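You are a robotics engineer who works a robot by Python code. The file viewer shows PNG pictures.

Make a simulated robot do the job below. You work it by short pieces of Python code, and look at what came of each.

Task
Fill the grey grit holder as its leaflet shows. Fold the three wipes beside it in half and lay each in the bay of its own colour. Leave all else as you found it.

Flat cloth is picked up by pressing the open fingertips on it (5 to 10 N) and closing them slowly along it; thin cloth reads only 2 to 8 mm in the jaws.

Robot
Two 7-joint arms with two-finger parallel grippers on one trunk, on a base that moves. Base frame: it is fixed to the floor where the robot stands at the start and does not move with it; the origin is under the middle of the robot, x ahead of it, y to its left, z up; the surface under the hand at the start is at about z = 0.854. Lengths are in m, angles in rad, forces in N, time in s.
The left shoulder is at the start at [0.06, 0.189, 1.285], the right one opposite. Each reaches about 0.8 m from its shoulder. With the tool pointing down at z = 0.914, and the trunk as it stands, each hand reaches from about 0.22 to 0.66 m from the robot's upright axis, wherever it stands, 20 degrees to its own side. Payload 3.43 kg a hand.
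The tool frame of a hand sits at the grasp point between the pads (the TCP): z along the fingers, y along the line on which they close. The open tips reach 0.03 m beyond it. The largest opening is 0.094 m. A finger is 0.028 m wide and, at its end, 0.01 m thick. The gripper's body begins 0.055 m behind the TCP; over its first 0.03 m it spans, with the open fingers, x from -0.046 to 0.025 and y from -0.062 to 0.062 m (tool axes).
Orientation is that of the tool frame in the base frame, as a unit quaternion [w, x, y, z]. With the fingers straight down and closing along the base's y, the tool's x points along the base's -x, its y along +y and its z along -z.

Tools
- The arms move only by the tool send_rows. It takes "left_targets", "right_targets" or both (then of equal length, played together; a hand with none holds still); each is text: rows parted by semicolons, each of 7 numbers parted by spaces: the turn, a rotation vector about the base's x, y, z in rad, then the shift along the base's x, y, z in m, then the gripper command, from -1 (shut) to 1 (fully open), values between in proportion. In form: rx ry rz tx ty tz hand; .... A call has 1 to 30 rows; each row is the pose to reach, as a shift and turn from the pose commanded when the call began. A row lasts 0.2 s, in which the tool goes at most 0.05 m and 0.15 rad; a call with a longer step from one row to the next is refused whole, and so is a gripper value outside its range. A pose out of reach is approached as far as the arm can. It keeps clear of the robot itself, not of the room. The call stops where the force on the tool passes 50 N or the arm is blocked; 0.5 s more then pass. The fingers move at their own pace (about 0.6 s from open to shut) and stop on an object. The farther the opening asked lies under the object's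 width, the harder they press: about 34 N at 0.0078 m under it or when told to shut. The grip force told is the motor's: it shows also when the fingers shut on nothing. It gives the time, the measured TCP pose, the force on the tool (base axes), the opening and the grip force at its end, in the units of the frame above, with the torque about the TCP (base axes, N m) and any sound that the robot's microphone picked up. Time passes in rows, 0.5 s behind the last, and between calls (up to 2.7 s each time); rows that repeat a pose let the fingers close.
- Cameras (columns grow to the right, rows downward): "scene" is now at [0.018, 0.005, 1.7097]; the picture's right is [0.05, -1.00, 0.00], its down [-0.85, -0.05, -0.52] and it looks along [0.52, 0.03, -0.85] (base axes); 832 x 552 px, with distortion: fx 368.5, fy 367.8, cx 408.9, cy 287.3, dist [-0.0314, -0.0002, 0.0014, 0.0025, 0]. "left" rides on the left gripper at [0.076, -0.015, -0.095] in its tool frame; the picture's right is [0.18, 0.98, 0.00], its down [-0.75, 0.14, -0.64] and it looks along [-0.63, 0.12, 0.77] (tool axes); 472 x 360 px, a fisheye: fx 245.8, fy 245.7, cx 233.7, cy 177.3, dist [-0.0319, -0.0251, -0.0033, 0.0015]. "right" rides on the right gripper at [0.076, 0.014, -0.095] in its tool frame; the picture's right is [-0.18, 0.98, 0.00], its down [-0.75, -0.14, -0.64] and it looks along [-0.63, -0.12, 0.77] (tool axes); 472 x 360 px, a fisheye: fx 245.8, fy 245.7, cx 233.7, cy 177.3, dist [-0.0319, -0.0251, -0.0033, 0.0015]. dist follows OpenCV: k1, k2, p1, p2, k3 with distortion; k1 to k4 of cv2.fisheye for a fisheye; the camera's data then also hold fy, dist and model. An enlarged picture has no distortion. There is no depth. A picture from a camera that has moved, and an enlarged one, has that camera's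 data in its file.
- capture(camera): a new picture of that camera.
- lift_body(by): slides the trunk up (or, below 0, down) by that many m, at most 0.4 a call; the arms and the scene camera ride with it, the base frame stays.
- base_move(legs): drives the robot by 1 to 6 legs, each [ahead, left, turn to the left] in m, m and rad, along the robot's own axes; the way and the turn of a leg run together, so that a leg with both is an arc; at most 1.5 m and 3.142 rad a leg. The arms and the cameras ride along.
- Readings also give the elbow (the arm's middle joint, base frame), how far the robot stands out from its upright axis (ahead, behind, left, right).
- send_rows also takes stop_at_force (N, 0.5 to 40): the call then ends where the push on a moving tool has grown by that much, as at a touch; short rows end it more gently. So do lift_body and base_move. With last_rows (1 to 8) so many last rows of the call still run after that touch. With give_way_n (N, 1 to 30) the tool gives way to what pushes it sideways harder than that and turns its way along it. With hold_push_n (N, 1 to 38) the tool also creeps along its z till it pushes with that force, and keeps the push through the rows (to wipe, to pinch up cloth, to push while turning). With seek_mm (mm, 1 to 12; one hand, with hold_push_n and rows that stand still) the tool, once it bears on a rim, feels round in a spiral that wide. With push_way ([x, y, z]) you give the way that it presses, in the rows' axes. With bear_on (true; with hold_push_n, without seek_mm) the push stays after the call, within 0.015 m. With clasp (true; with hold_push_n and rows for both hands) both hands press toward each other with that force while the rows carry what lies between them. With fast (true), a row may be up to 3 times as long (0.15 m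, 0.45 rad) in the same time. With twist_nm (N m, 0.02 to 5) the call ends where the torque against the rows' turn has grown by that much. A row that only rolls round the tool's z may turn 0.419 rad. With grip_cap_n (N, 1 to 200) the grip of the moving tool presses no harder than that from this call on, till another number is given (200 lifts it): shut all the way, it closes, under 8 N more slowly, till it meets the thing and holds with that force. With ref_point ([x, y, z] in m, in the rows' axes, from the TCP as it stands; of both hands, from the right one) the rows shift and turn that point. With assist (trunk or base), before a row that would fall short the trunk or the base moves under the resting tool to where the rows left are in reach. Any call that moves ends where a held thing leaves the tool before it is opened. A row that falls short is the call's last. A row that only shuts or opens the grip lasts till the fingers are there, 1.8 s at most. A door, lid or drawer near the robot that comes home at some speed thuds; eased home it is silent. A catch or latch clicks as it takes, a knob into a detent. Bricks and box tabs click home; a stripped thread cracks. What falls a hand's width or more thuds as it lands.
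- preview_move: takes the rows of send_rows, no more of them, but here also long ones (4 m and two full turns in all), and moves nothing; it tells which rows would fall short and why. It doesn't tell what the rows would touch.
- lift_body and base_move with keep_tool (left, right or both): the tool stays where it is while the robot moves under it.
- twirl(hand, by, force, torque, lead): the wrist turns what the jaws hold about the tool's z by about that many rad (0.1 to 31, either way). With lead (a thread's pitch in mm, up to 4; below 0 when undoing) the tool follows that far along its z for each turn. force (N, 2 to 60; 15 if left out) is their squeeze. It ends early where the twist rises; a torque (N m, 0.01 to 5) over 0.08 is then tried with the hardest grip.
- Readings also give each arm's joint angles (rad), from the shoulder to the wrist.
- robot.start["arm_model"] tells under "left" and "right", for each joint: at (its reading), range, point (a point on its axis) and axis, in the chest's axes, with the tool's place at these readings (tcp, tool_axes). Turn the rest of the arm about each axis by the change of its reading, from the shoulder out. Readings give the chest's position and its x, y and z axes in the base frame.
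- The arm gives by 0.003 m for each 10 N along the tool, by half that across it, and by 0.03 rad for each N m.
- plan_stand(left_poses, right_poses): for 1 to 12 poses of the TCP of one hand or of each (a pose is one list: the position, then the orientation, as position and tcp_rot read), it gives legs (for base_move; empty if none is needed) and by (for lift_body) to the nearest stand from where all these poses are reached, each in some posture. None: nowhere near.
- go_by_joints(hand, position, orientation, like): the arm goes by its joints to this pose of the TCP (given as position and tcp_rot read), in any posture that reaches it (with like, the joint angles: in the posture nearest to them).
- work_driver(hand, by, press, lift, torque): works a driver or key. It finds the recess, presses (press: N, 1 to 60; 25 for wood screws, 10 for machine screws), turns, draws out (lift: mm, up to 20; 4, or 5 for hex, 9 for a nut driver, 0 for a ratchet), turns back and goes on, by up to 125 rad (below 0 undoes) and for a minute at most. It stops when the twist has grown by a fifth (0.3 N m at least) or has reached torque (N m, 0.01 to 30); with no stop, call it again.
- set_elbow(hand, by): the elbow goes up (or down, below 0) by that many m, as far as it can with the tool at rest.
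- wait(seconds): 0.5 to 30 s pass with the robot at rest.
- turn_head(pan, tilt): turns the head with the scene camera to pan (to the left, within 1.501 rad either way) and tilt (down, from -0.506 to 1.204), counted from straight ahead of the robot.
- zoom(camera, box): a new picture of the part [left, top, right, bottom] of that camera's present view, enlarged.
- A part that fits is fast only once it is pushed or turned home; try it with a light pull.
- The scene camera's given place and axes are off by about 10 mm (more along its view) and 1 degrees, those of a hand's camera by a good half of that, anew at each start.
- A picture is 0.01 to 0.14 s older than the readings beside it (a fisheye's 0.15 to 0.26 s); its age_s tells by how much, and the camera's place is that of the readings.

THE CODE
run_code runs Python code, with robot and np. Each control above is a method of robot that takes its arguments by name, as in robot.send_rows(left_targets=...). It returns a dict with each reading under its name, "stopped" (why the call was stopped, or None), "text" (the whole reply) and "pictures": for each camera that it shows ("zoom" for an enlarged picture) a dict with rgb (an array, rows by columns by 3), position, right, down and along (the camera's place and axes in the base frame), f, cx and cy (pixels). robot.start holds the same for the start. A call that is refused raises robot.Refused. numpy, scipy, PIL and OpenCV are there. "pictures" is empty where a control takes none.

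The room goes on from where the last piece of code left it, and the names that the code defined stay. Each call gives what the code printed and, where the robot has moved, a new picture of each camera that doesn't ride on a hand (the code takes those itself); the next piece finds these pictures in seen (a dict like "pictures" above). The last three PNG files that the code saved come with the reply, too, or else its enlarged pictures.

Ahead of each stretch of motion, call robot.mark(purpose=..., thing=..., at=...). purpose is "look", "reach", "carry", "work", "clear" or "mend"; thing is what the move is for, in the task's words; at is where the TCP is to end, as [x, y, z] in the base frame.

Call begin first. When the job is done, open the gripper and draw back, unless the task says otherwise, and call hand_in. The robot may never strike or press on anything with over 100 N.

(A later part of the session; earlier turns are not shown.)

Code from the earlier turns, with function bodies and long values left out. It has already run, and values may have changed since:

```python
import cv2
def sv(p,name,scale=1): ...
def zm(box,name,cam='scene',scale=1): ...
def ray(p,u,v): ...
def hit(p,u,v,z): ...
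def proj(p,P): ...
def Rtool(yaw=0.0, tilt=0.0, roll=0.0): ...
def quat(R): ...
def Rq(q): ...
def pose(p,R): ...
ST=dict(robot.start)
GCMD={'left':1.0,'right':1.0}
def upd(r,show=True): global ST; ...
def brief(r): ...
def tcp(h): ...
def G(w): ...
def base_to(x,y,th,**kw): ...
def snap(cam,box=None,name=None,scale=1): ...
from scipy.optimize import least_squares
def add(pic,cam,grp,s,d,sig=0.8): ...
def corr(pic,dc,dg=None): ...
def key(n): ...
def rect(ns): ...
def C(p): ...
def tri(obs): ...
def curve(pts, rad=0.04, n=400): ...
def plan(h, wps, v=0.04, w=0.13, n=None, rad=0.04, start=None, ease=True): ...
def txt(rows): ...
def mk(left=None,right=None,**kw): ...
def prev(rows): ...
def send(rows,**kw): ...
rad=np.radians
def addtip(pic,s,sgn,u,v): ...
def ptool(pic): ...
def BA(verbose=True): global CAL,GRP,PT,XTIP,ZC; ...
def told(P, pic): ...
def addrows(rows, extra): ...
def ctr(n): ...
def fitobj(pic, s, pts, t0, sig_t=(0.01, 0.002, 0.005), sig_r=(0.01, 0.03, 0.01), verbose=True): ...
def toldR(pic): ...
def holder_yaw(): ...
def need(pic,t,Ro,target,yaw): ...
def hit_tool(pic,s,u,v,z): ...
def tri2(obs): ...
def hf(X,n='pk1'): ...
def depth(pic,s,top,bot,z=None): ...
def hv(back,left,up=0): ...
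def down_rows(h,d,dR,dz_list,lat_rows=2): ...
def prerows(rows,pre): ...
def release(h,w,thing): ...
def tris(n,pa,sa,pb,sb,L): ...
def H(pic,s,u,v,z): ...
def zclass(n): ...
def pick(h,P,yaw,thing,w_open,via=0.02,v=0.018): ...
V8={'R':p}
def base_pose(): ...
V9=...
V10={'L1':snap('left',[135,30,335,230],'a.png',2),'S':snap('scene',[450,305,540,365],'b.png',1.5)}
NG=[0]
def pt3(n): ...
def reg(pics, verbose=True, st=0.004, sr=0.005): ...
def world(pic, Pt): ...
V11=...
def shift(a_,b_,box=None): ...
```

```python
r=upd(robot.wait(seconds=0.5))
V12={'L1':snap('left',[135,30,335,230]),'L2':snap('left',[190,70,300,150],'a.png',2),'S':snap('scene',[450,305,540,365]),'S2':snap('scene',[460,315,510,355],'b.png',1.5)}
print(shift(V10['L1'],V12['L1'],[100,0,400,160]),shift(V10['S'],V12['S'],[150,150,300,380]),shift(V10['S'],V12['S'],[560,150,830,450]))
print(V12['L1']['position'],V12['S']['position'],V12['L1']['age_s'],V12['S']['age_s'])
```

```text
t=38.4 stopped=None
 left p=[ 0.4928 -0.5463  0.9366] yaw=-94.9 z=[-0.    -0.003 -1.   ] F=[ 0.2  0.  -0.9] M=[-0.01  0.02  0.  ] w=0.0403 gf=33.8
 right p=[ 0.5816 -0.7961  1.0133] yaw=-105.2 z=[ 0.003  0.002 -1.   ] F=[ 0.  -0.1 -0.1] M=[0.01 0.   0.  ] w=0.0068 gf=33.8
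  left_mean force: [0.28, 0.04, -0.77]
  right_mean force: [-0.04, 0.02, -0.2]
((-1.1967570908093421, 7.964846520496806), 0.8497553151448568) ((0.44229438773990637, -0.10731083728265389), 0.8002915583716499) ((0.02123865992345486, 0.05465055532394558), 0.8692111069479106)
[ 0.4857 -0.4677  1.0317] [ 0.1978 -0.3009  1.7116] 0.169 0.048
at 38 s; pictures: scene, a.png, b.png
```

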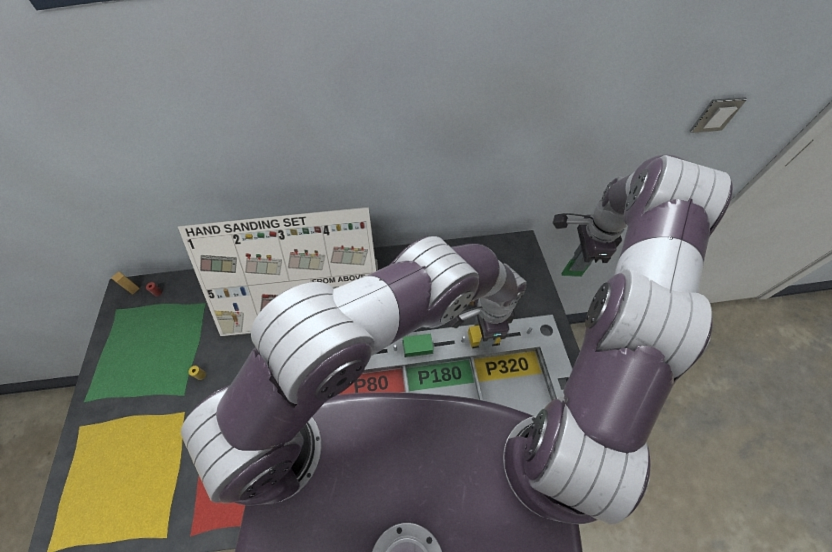

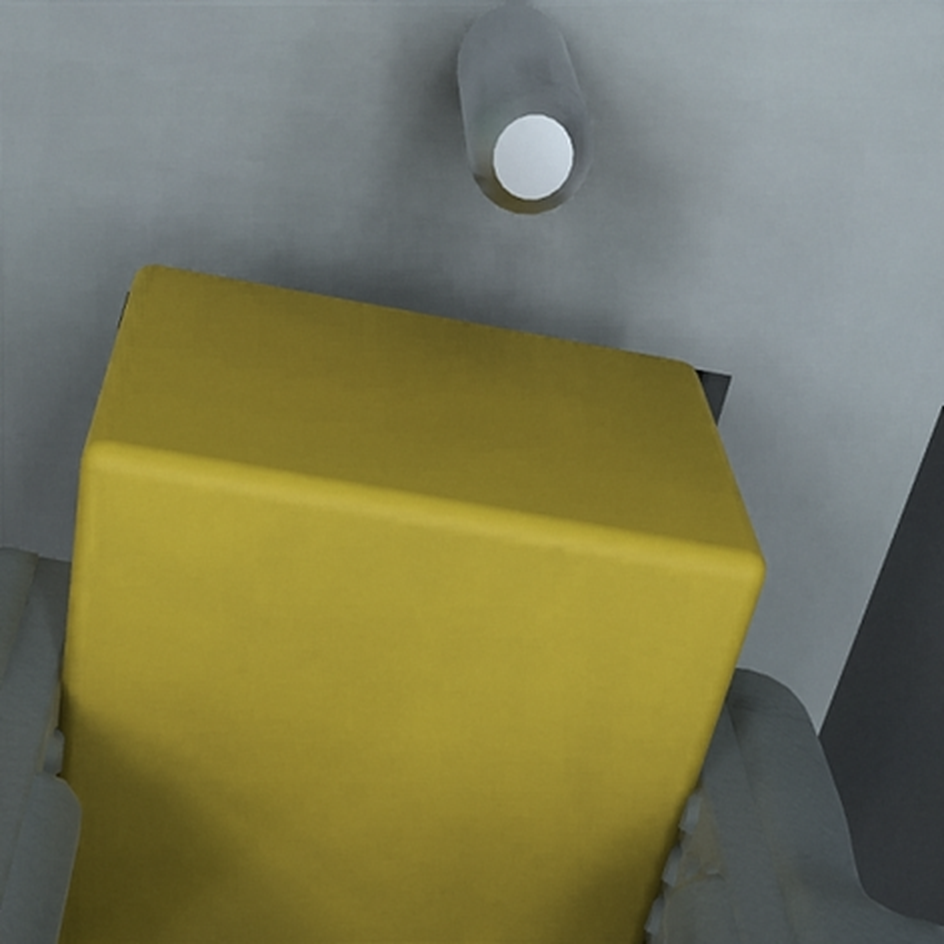

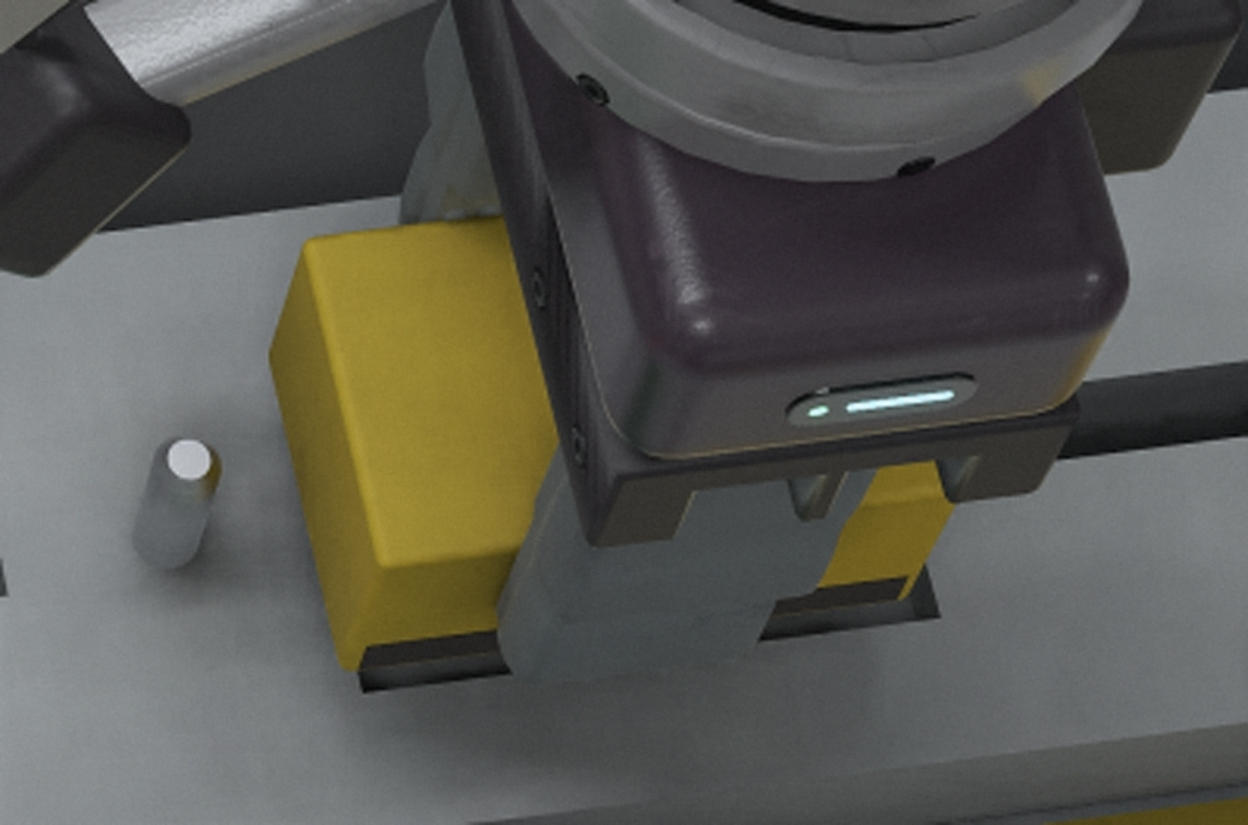

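```python
d=hv(4.3,-6.0)
p0,_=tcp('left')
robot.mark(purpose='carry',thing='yellow sanding block',at=list(p0+d+[0,0,-0.0245]))
r=send(down_rows('left',d,[0,0,0],[2,2.5,3,3,3,2.5,2.5,2,2,1.5,1.5,1.5,1.5],lat_rows=2),stop_at_force=4)
print('moved',(tcp('left')[0]-p0)*1000, d*1000)
p=snap('left',[135,30,335,230],'a.png',2); p=snap('scene',[460,315,510,355],'b.png',1)
```

```text
t=41.2 stopped=stopped in row 11 (left hand): the force on the tool changed by as much as was asked; the commanded pose now lies on the row's line, as far along as the tool got
 left p=[ 0.4971 -0.5528  0.9138] yaw=-94.9 z=[-0.    -0.003 -1.   ] F=[ 0.4  0.  -0.1] M=[ 0.02 -0.01  0.  ] w=0.0403 gf=33.5
 right p=[ 0.5816 -0.7961  1.0133] yaw=-105.2 z=[ 0.003  0.002 -1.   ] F=[ 0.   0.  -0.1] M=[ 0.   -0.01  0.  ] w=0.0068 gf=33.9
  left joints allow a turn about the tool's z of: [2.443, -3.491]
  stopped in row 11 (left hand): the force on the tool changed by as much as was asked; the commanded pose now lies on the row's line, as far along as the tool got
moved [  4.3  -6.5 -22.8] [ 3.7755 -6.3432  0.    ]
at 41 s; pictures: scene, a.png, b.png
```

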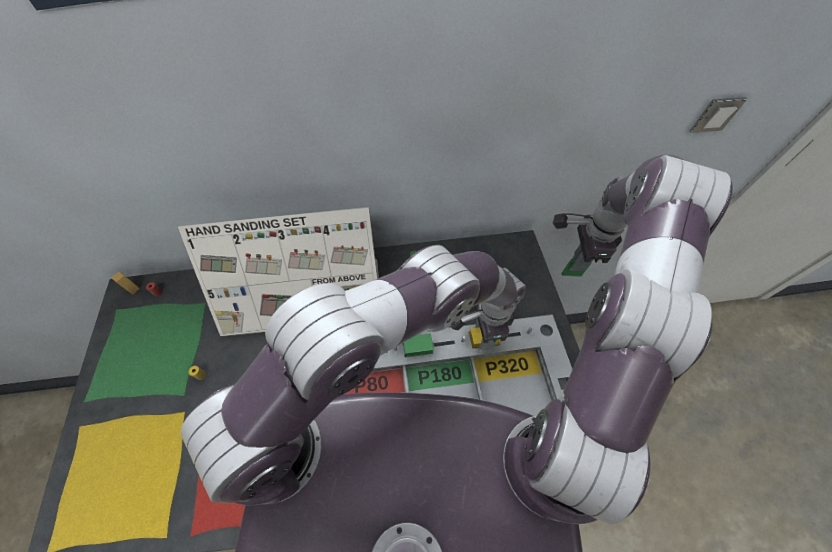

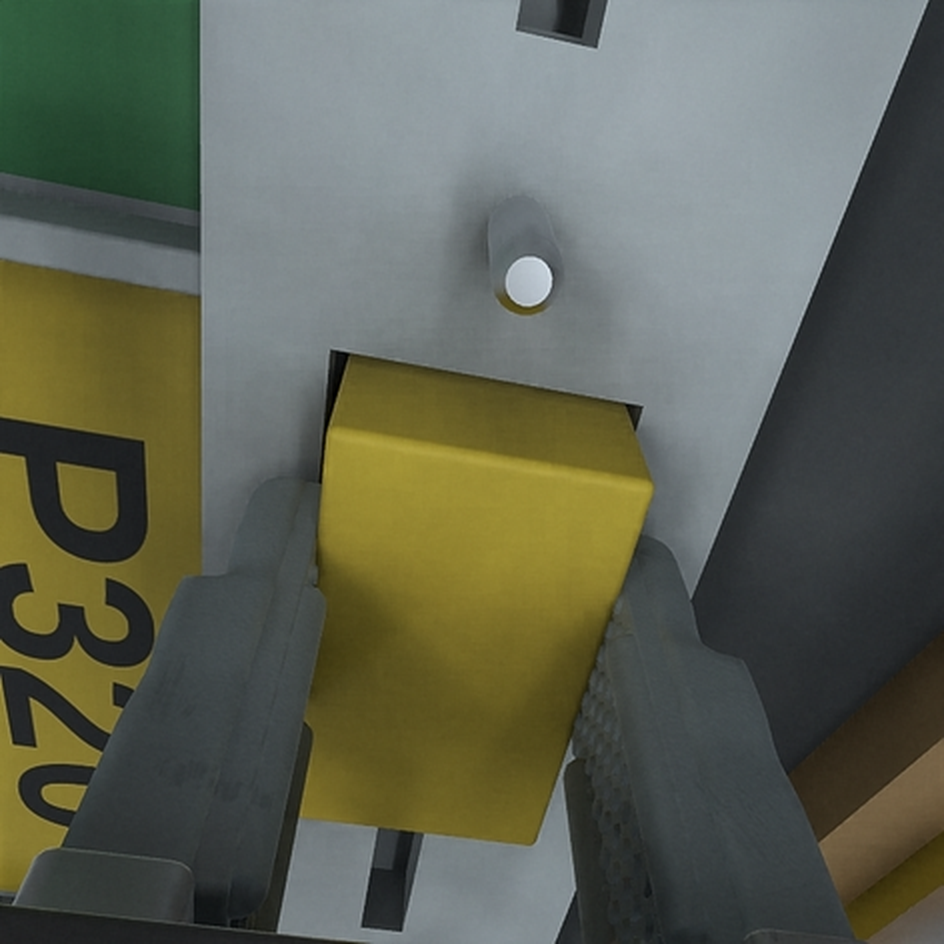

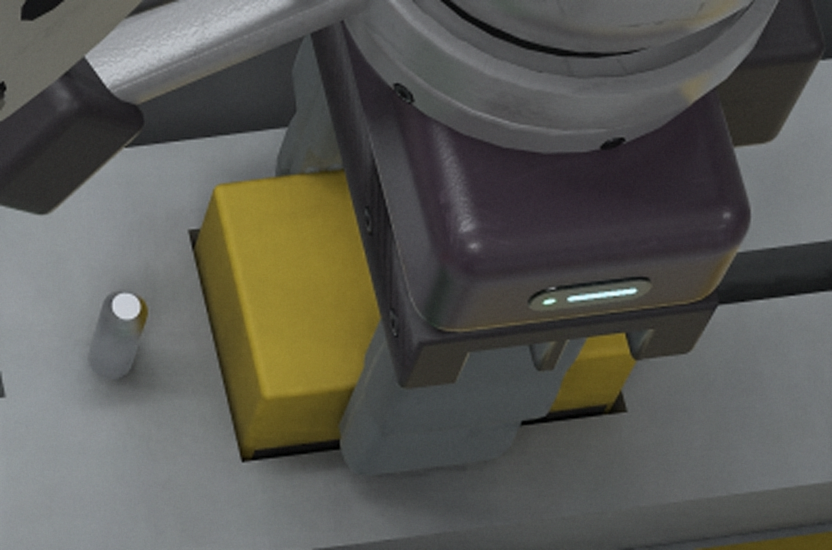

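```python
def hit_tool_x(pic,s,u,v,x):
    q=corr(pic,CAL[pic['cam']]); p_,R_=ptool(pic)
    o=R_.T@(q['position']-p_); r=R_.T@ray(q,(u+.5)/s-.5,(v+.5)/s-.5); return o+r*(x-o[0])/r[0]
for u,v in[(415,372),(453,366),(397,533),(448,524)]: print((hit_tool_x(V8['R'],2,u,v,0.0247)*1000).round(1))
def delay(x,k,g): return np.vstack([np.tile([0,0,0,0,0,0,g],(k,1)),x]) if k else x
def join(**hs):
    n=max(len(x) for x in hs.values())
    return {h:np.vstack([x]+[x[-1:]]*(n-len(x))) for h,x in hs.items()}
def settle(x,k=1): return np.vstack([x]+[x[-1:]]*k)
pl,_=tcp('left'); pr,_=tcp('right')
GCMD['left']=G(0.062)
Lr=delay(plan('left',[(pl+[0,0.0,0.10],None,None),([0.50,-0.25,1.04],Rtool(rad(-65)),G(0.05)),([0.56,0.0,1.04],Rtool(rad(-20)),None)],v=0.045,rad=[0.05,0.1]),1,G(0.062))
tgt=np.array([*(ctr('sl2')+[-0.002,0.001]),0.955])
Rr=delay(plan('right',[([0.52,-0.56,1.012],Rtool(rad(-97)),None),(tgt+[0,0,0.04],Rtool(holder_yaw()),None),(tgt,None,None)],v=0.038,rad=[0.08,0.025]),5,-1)
rows=join(left=Lr,right=settle(Rr))
robot.mark(purpose='carry',thing='green grit card',at=list(tgt))
if prev(rows):
    r=send(rows)
    V13={'R1':snap('right',[170,50,300,180],'a.png',2),'S':snap('scene',[415,315,485,361],'b.png',1.5)}
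```

```text
[24.7 -2.5 67.3]
[24.7  4.7 66.6]
[24.7 -2.5  6.3]
[24.7  4.5  6.4]
rows 18 every row is in reach
t=46.2 stopped=None
 left p=[0.5592 0.0004 1.0404] yaw=-19.9 z=[ 0.002  0.002 -1.   ] F=[ 0.2 -0.1 -0.2] M=[0.01 0.03 0.  ] w=0.0498 gf=0.1
 right p=[ 0.4987 -0.4503  0.9559] yaw=-95.0 z=[ 0.001 -0.001 -1.   ] F=[0.2 0.  0. ] M=[0.01 0.02 0.01] w=0.0068 gf=33.7
  left joints allow a turn about the tool's z of: [2.094, -3.665]
  right joints allow a turn about the tool's z of: [4.014, -6.283]
at 46 s; pictures: scene, a.png, b.png
```

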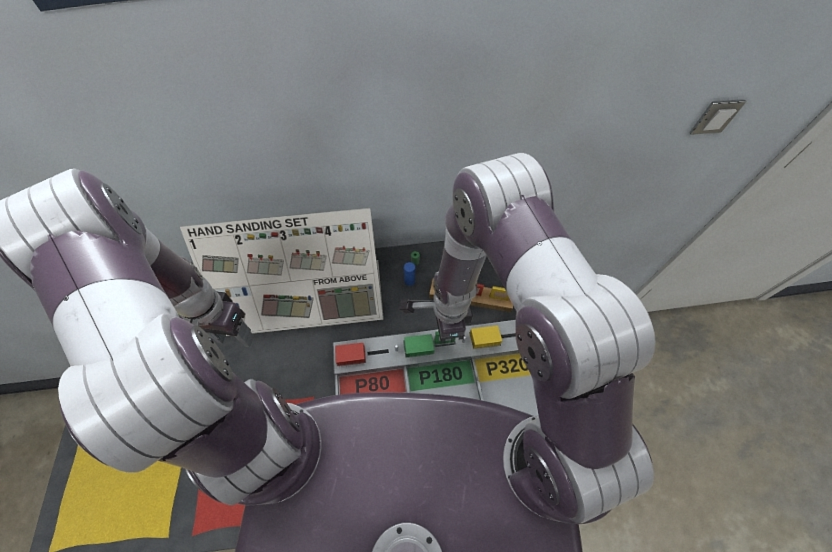

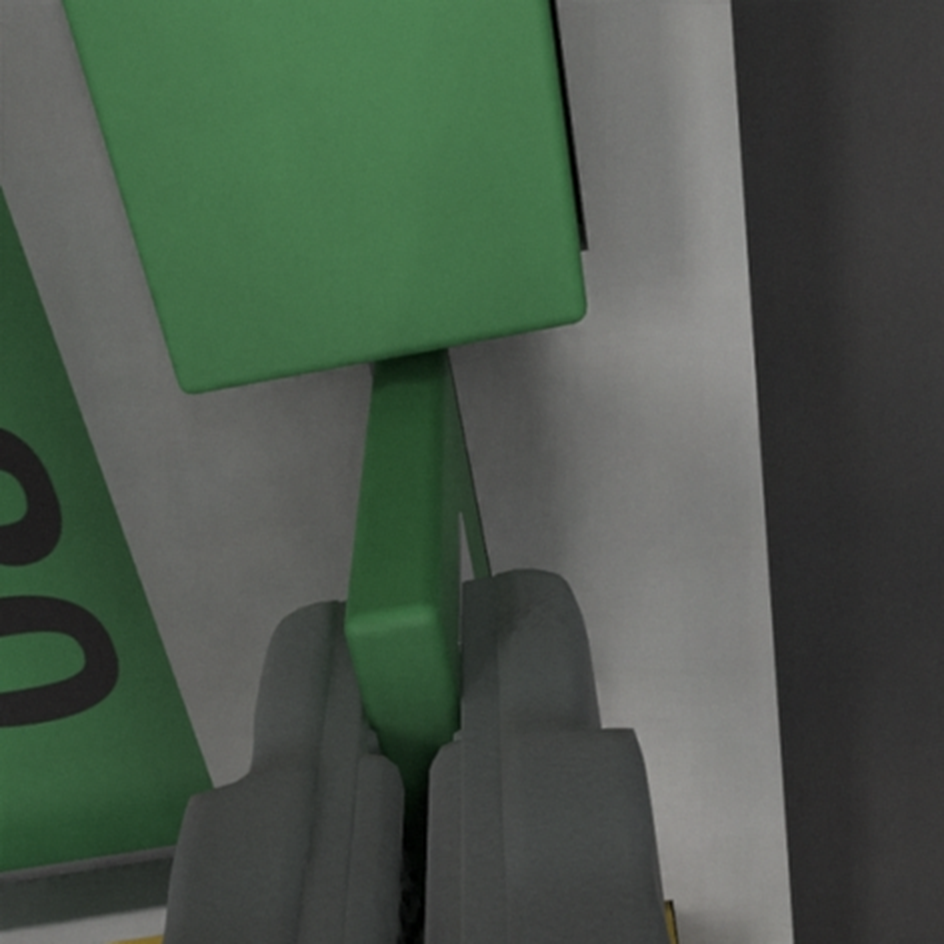

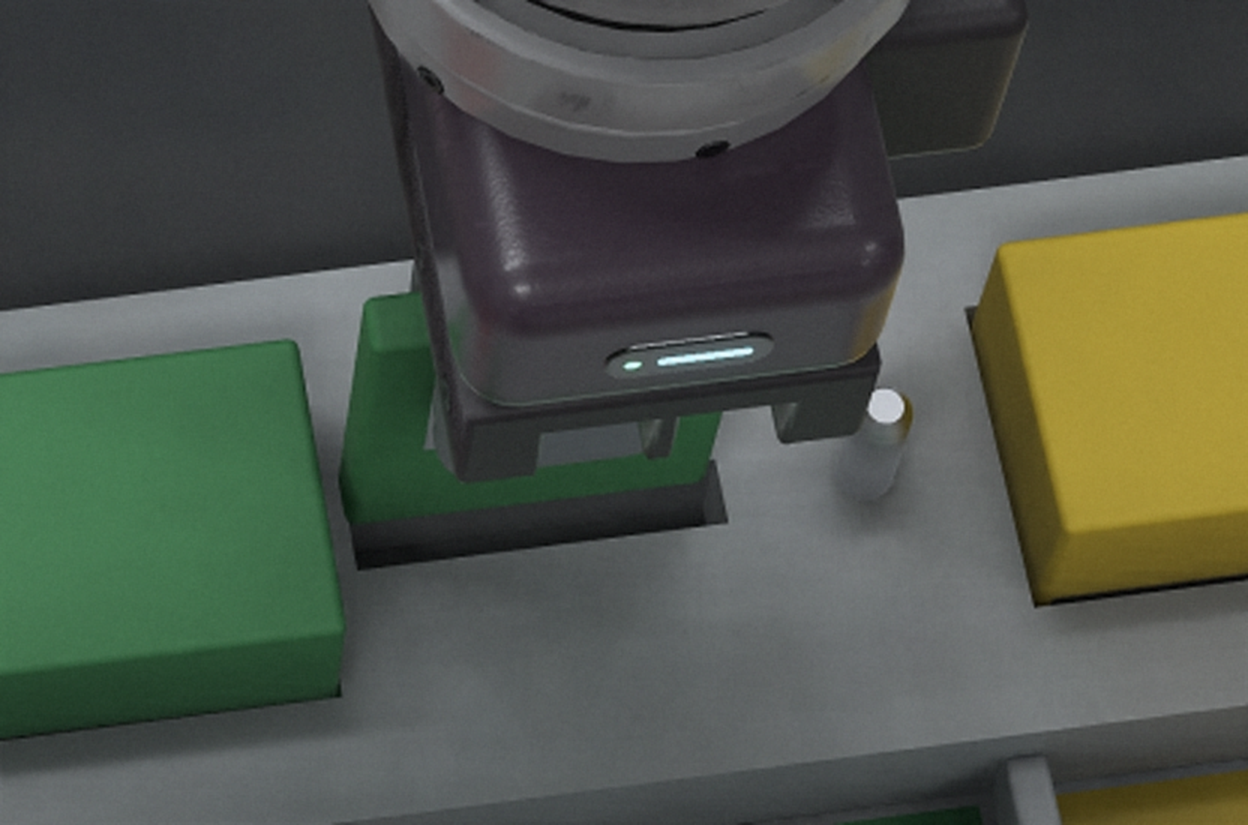

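```python
V13['R2']=snap('right',[120,0,350,230],'a.png',2)
for n in('rail_bl','rail_br','rail_fl','in_br'): print(n,hf(pt3(n)).round(1))
```

```text
rail_bl [39.9 42.   0. ]
rail_br [  39.9 -519.6    0. ]
rail_fl [-40.   42.1   0. ]
in_br [ -40.2 -461.4    0. ]
at 46 s; pictures: a.png
```

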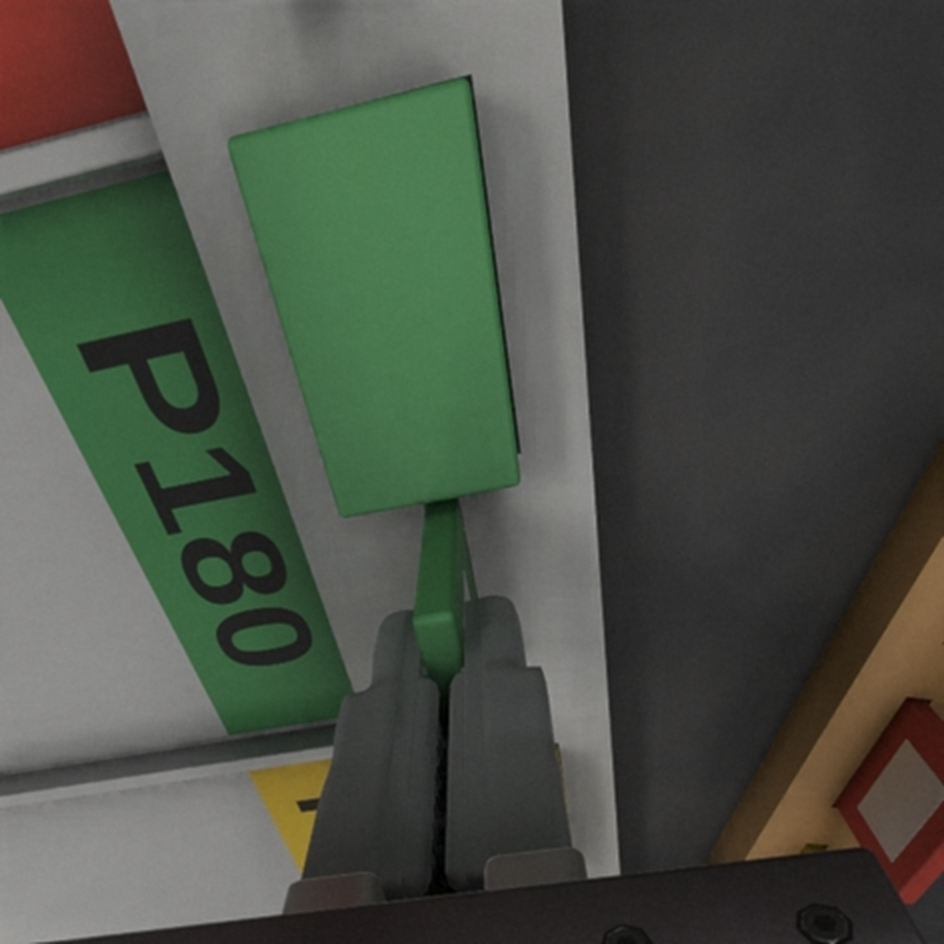

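```python
from scipy.ndimage import map_coordinates, gaussian_filter, gaussian_filter1d
def HW(back,left,up=0,n='pk1'): return np.array([*ctr(n),ZC['rail']])+hv(back,left,up)
def edge_on_line(pic,q,A,B,N=40,rng=6,minc=6):
    if '_g' not in pic: pic['_g']=np.asarray(pic['rgb']).astype(float)
    img=pic['_g']; Hh,Ww=img.shape[:2]; out=[]
    ts=np.linspace(0.03,0.97,N); P=A+np.outer(ts,B-A); uv=proj(q,P); uv2=proj(q,P+(B-A)*1e-3)
    for X,a_,b_ in zip(P,uv,uv2):
        t=(b_-a_)/np.linalg.norm(b_-a_); n=np.array([-t[1],t[0]])
        if not(rng+3<a_[0]<Ww-rng-3 and rng+3<a_[1]<Hh-rng-3): continue
        s=np.arange(-rng,rng+.01,0.25); pts=a_[None,None]+s[:,None,None]*n+np.arange(-2,3)[None,:,None]*t
        prof=np.stack([map_coordinates(img[...,c_],[pts[...,1],pts[...,0]],order=1).mean(1) for c_ in range(3)],1)
        g=np.linalg.norm(gaussian_filter1d(prof,3,axis=0,order=1),axis=1)*4; i=g.argmax()
        if g[i]<minc or i in(0,len(s)-1): continue
        out.append((X,a_+s[i]*n,n))
    return out
def reg(pics,lines=(),verbose=True,st=0.004,sr=0.005):
    NG[0]+=1; g='G%d'%NG[0]; E=[]
    def f(x):
        out=[]
        for pic,s,d in pics:
            if not d: continue
            q=corr(pic,CAL[pic['cam']],x); M=np.array([pt3(n) if isinstance(n,str) else n for n in d]); uv=(np.array(list(d.values()),float)+.5)/s-.5
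            out.append((proj(q,M)-uv).ravel()/0.6)
        for pic,X,U,Nn in E:
            q=corr(pic,CAL[pic['cam']],x); out.append(((proj(q,X)-U)*Nn).sum(1)/1.0)
        return np.concatenate(out+[x[:3]/st,x[3:]/sr])
    x=least_squares(f,np.zeros(6),x_scale=0.001).x
    npt=sum(2*len(d) for _,_,d in pics)
    for rng in((7,3) if lines else ()):
        E=[]
        for pic,A,B in lines:
            L=edge_on_line(pic,corr(pic,CAL[pic['cam']],x),A,B,N=16,rng=rng)
            if L: E.append((pic,*[np.array(z) for z in zip(*L)]))
        x=least_squares(f,x,x_scale=0.001,loss='cauchy',f_scale=1.5).x
    GRP[g]=x; rs=f(x)
    for pic,s,d in pics: pic['grp']=g
    if verbose: print(pics[0][0]['cam'],'reg',(x*1000).round(1),'pt res',(rs[:npt]*0.6).round(1),'edges',len(rs)-6-npt,'med %.2f'%(np.median(np.abs(rs[npt:-6])) if len(rs)-6>npt else 0))
def rails(pic,l0,l1,f0=None,f1=None):
    f0=l0 if f0 is None else f0; f1=l1 if f1 is None else f1
    return [(pic,HW(39.9,l0),HW(39.9,l1)),(pic,HW(-40.1,f0),HW(-40.1,f1))]
reg([(V13['R2'],2,dict(pk2_bl=(470,75),pk2_br=(521,452))),(V13['R1'],2,dict(pk2_br=(588,250)))],rails(V13['R2'],-125,-320,-150,-240))
reg([(V13['S'],1.5,dict(sl2_fl=(358,570),sl2_fr=(729,522),sl2_br=(715,460),pk2_fr=(342,696),pk3_fl=(1036,606),pk3_bl=(965,309),pin2=(886,407)))])
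def card_eval(pic,s,top,n,zb=0.0605,half=0.0247):
    T=np.array([hit_tool_x(pic,s,u,v,half) for u,v in top]); print('top corners in tool',(T*1000).round(1))
    y=T[:,1].mean(); z=T[:,2].mean()+zb
    for x in(half,-half): print('bottom end',hf(world(pic,[x,y,z]),n).round(1))
card_eval(V13['R1'],2,[(345,622),(433,603)],'sl2')
for up in(0.010,0.012,0.014): print(up,[hf(H(V13['S'],1.5,u,v,ZC['rail']+up),'sl2').round(1) for u,v in[(350,525),(703,483)]])
```

```text
right reg [ 3.6  2.4 -0.9  1.  -0.3 -1.4] pt res [ 1.2  0.1 -0.   0.8 -0.2 -0.3] edges 32 med 0.02
scene reg [-0.9  1.8 -1.3 -1.  -1.9 -3.2] pt res [ 0.3 -0.9 -0.5  0.7  0.2 -0.2  0.5  0.7 -0.6  0.8  0.6 -0.8 -0.5 -0.4] edges 0 med 0.00
top corners in tool [[24.7 -2.8  5.7]
 [24.7  4.3  6.4]]
bottom end [ 1.4 29.3 11.8]
bottom end [  1.2 -20.1  11.8]
0.01 [array([-1.8, 27.2, 10. ]), array([ -2.3, -21.6,  10. ])]
0.012 [array([-2.5, 27.4, 12. ]), array([ -3.1, -21.3,  12. ])]
0.014 [array([-3.3, 27.7, 14. ]), array([ -3.9, -20.9,  14. ])]
at 46 s; pictures: none, as the robot has not moved
```

```python
d=hv(-1.2,-3.2)
p0,_=tcp('right')
robot.mark(purpose='carry',thing='green grit card',at=list(p0+d+[0,0,-0.029]))
r=send(down_rows('right',d,[0,0,0],[2,3,3,2.5,2.5,3,3.5,3.5,3,2,2,1.5,1.5],lat_rows=2),stop_at_force=4)
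print('moved',(tcp('right')[0]-p0)*1000, d*1000)
p=snap('right',[170,50,300,180],'a.png',2); p=snap('scene',[415,315,485,361],'b.png',1)
```

```text
t=49.1 stopped=stopped in row 12 (right hand): the force on the tool changed by as much as was asked; the commanded pose now lies on the row's line, as far along as the tool got
 left p=[0.56   0.0004 1.0399] yaw=-20.0 z=[ 0.  0. -1.] F=[-0.3  0.  -0.5] M=[ 0.   -0.04 -0.01] w=0.0498 gf=0.1
 right p=[ 0.4981 -0.4533  0.9271] yaw=-95.0 z=[-0.    -0.003 -1.   ] F=[0.  0.  0.3] M=[-0.02 -0.03  0.01] w=0.0068 gf=33.7
  right joints allow a turn about the tool's z of: [4.014, -6.283]
  stopped in row 12 (right hand): the force on the tool changed by as much as was asked; the commanded pose now lies on the row's line, as far along as the tool got
moved [ -0.6  -3.  -28.8] [-1.4671 -3.0867  0.    ]
at 49 s; pictures: scene, a.png, b.png
```

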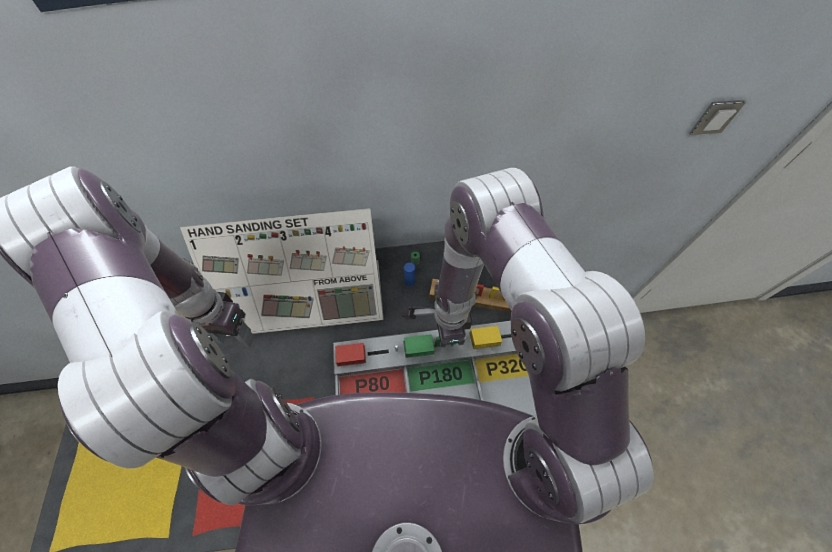

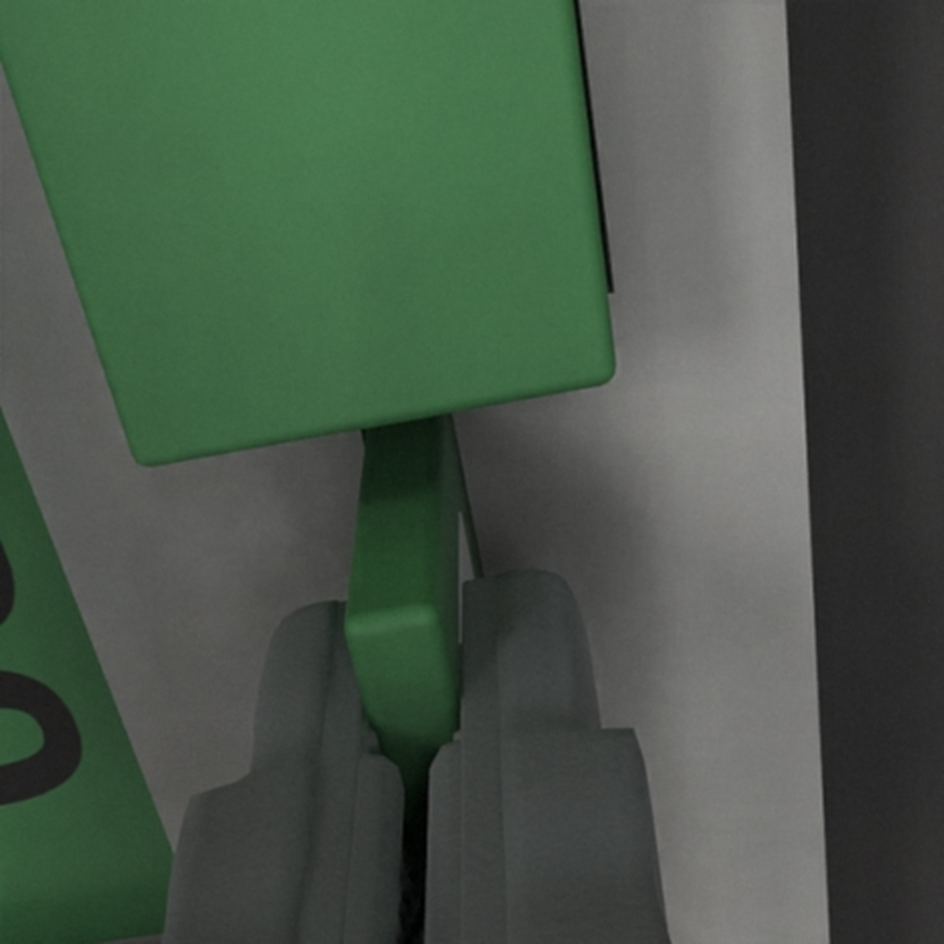

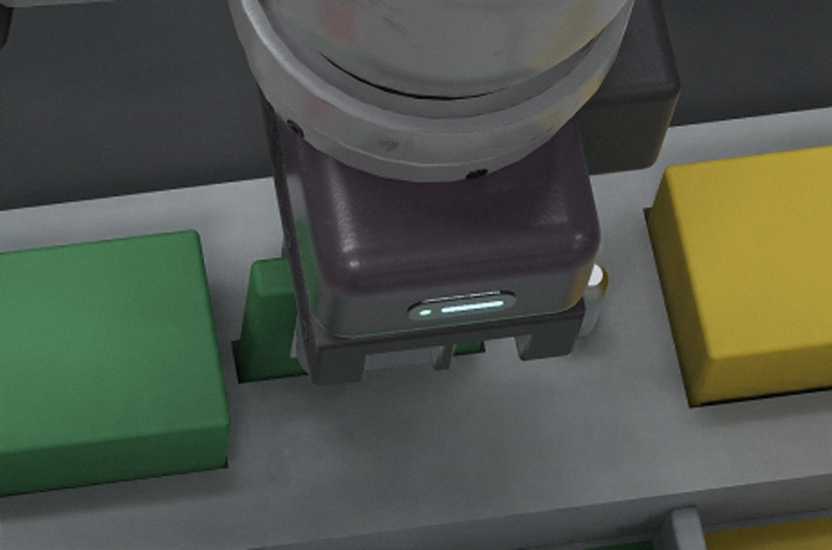

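```python
CC={k:rect(['c_'+k+s for s in('fl','bl','br','fr')]) for k in 'gry'}
p0,_=tcp('right')
tgt=np.array([*(CC['r']+[-0.002,-0.001]),0.958])
GCMD['right']=G(0.036)
Rr=settle(delay(plan('right',[(p0+[0,0,0.055],None,None),(tgt+[-0.01,0.008,0.02],Rtool(rad(-114)),None),(tgt,None,None)],rad=0.03,v=0.035),1,G(0.036)))
robot.mark(purpose='reach',thing='red grit card',at=list(tgt))
if prev({'right':Rr}):
    r=send({'right':Rr})
    V14={'R1':snap('right',[135,0,335,200],'a.png',2),'S':snap('scene',[395,315,495,381],'b.png',1)}
```

```text
c_gfl [ 0.6557 -0.4936] e1 0.0075 @-24.1  e2 0.0495 @-113.7
c_rfl [ 0.6263 -0.5597] e1 0.0076 @-25.2  e2 0.0493 @-114.0
c_yfl [ 0.5971 -0.6254] e1 0.0081 @-26.4  e2 0.0496 @-113.0
rows 10 every row is in reach
t=51.8 stopped=None
 left p=[0.5592 0.0002 1.0403] yaw=-19.9 z=[ 0.002  0.002 -1.   ] F=[ 0.2 -0.1 -0.3] M=[0.01 0.02 0.  ] w=0.0498 gf=0.1
 right p=[ 0.6241 -0.5602  0.9577] yaw=-113.8 z=[-0.002 -0.001 -1.   ] F=[-0.1  0.   0.3] M=[ 0.   -0.01  0.01] w=0.0357 gf=0.2
  right joints allow a turn about the tool's z of: [1.047, -4.712]
at 52 s; pictures: scene, a.png, b.png
```

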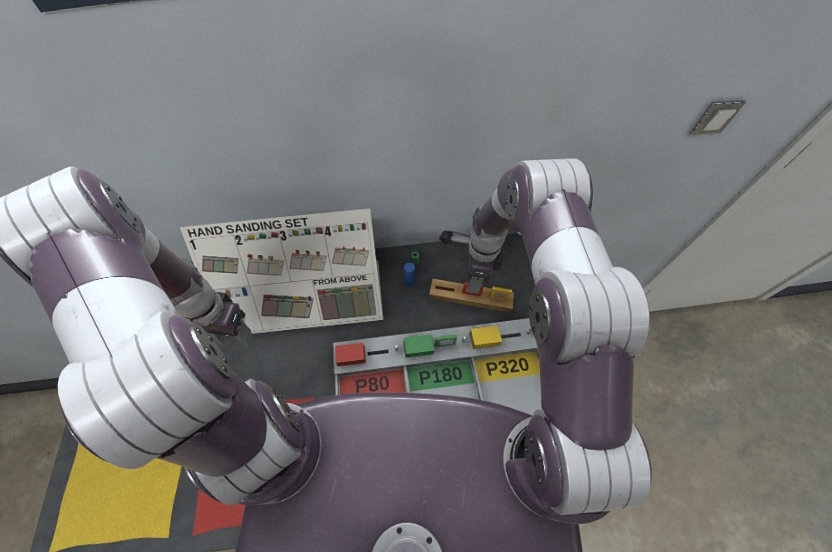

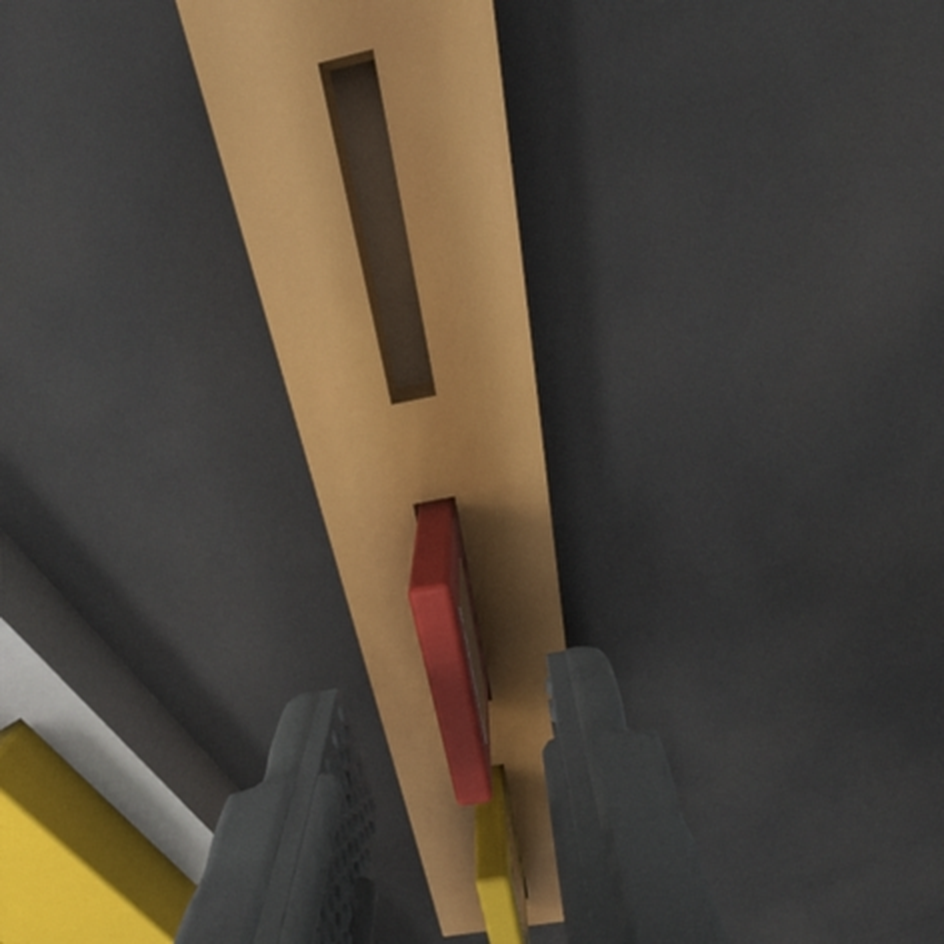

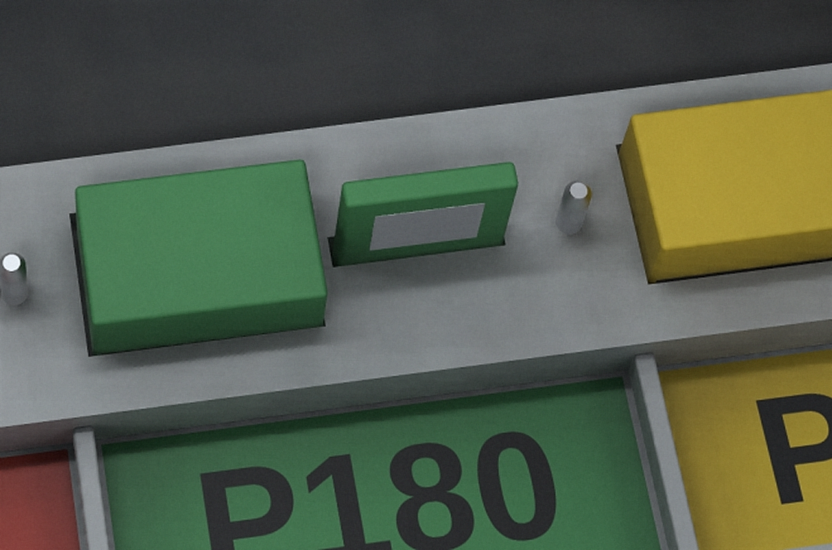

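```python
reg([(V14['R1'],2,dict(k_gfl=(318,63),k_gbl=(373,49),c_rfl=(409,592),c_rbl=(451,585),c_rbr=(491,801),c_rfr=(458,806),c_yfl=(476,880),c_ybl=(508,876),k_fr=(443,936)))])
P=told([*CC['r'],ZC['card']],V14['R1']); p_,R_=ptool(V14['R1']); print(P,R_.T@(P-p_)*1000)
if np.linalg.norm((R_.T@(P-p_))[:2])<0.005:
    r=pick('right',P+[0,0,0.007],rad(-114),'red grit card',0.036,via=0.024)
    if 0.004<ST['right_gripper_width']<0.009 and np.linalg.norm(ST['right_wrist_force'])<8:
        p0,_=tcp('right')
        tgt=np.array([*(ctr('sl1')+[-0.0035,-0.001]),0.955])
        Rr=settle(plan('right',[(p0+[0,0,0.085],None,None),([0.53,-0.36,1.012],Rtool(rad(-98)),None),(tgt+[0,0,0.05],Rtool(holder_yaw()),None),(tgt,None,None)],v=0.035,rad=[0.035,0.05,0.025]))
        robot.mark(purpose='carry',thing='red grit card',at=list(tgt))
        if prev({'right':Rr}):
            r=send({'right':Rr})
            V15={'R1':snap('right',[120,0,350,230],'a.png',2),'S':snap('scene',[340,320,420,373],'b.png',1.5),'R2':snap('right',[170,50,300,180],'c.png',2)}
```

```text
right reg [ 1.   0.3  0.1 -4.2 -6.1  0.8] pt res [ 0.5  0.1 -0.3 -0.1 -0.4 -0.6 -0.1  0.3  0.9 -0.1  0.6  0.1 -1.3 -0.1 -0.3  0.8  0.8 -0.4] edges 0 med 0.00
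[ 0.6243 -0.5593  0.9174] [ 0.9426 -0.1135 40.2947]
t=53.3 stopped=None
 left p=[0.5595 0.     1.0402] yaw=-19.9 z=[ 0.002  0.002 -1.   ] F=[ 0.1  0.3 -0.6] M=[-0.04  0.01  0.  ] w=0.0498 gf=0.1
 right p=[ 0.6234 -0.5601  0.9244] yaw=-114.3 z=[ 0.001  0.006 -1.   ] F=[ 0.2 -0.1  0.4] M=[0. 0. 0.] w=0.0068 gf=34.7
  left_mean force: [0.07, 0.08, -0.45]
  right_mean force: [0.27, -0.07, 0.31]
  right joints allow a turn about the tool's z of: [1.047, -4.712]
rows 14 every row is in reach
t=56.5 stopped=None
 left p=[0.5592 0.0005 1.0402] yaw=-19.9 z=[ 0.002 -0.    -1.   ] F=[ 0.  -0.1 -0.6] M=[0.02 0.01 0.  ] w=0.0498 gf=0.1
 right p=[ 0.5115 -0.2874  0.9549] yaw=-94.6 z=[ 0.003 -0.003 -1.   ] F=[ 0.2 -0.1  0.1] M=[0.01 0.01 0.01] w=0.0068 gf=34.3
  right joints allow a turn about the tool's z of: [0.698, -5.236]
at 57 s; pictures: scene, a.png, b.png, c.png
```

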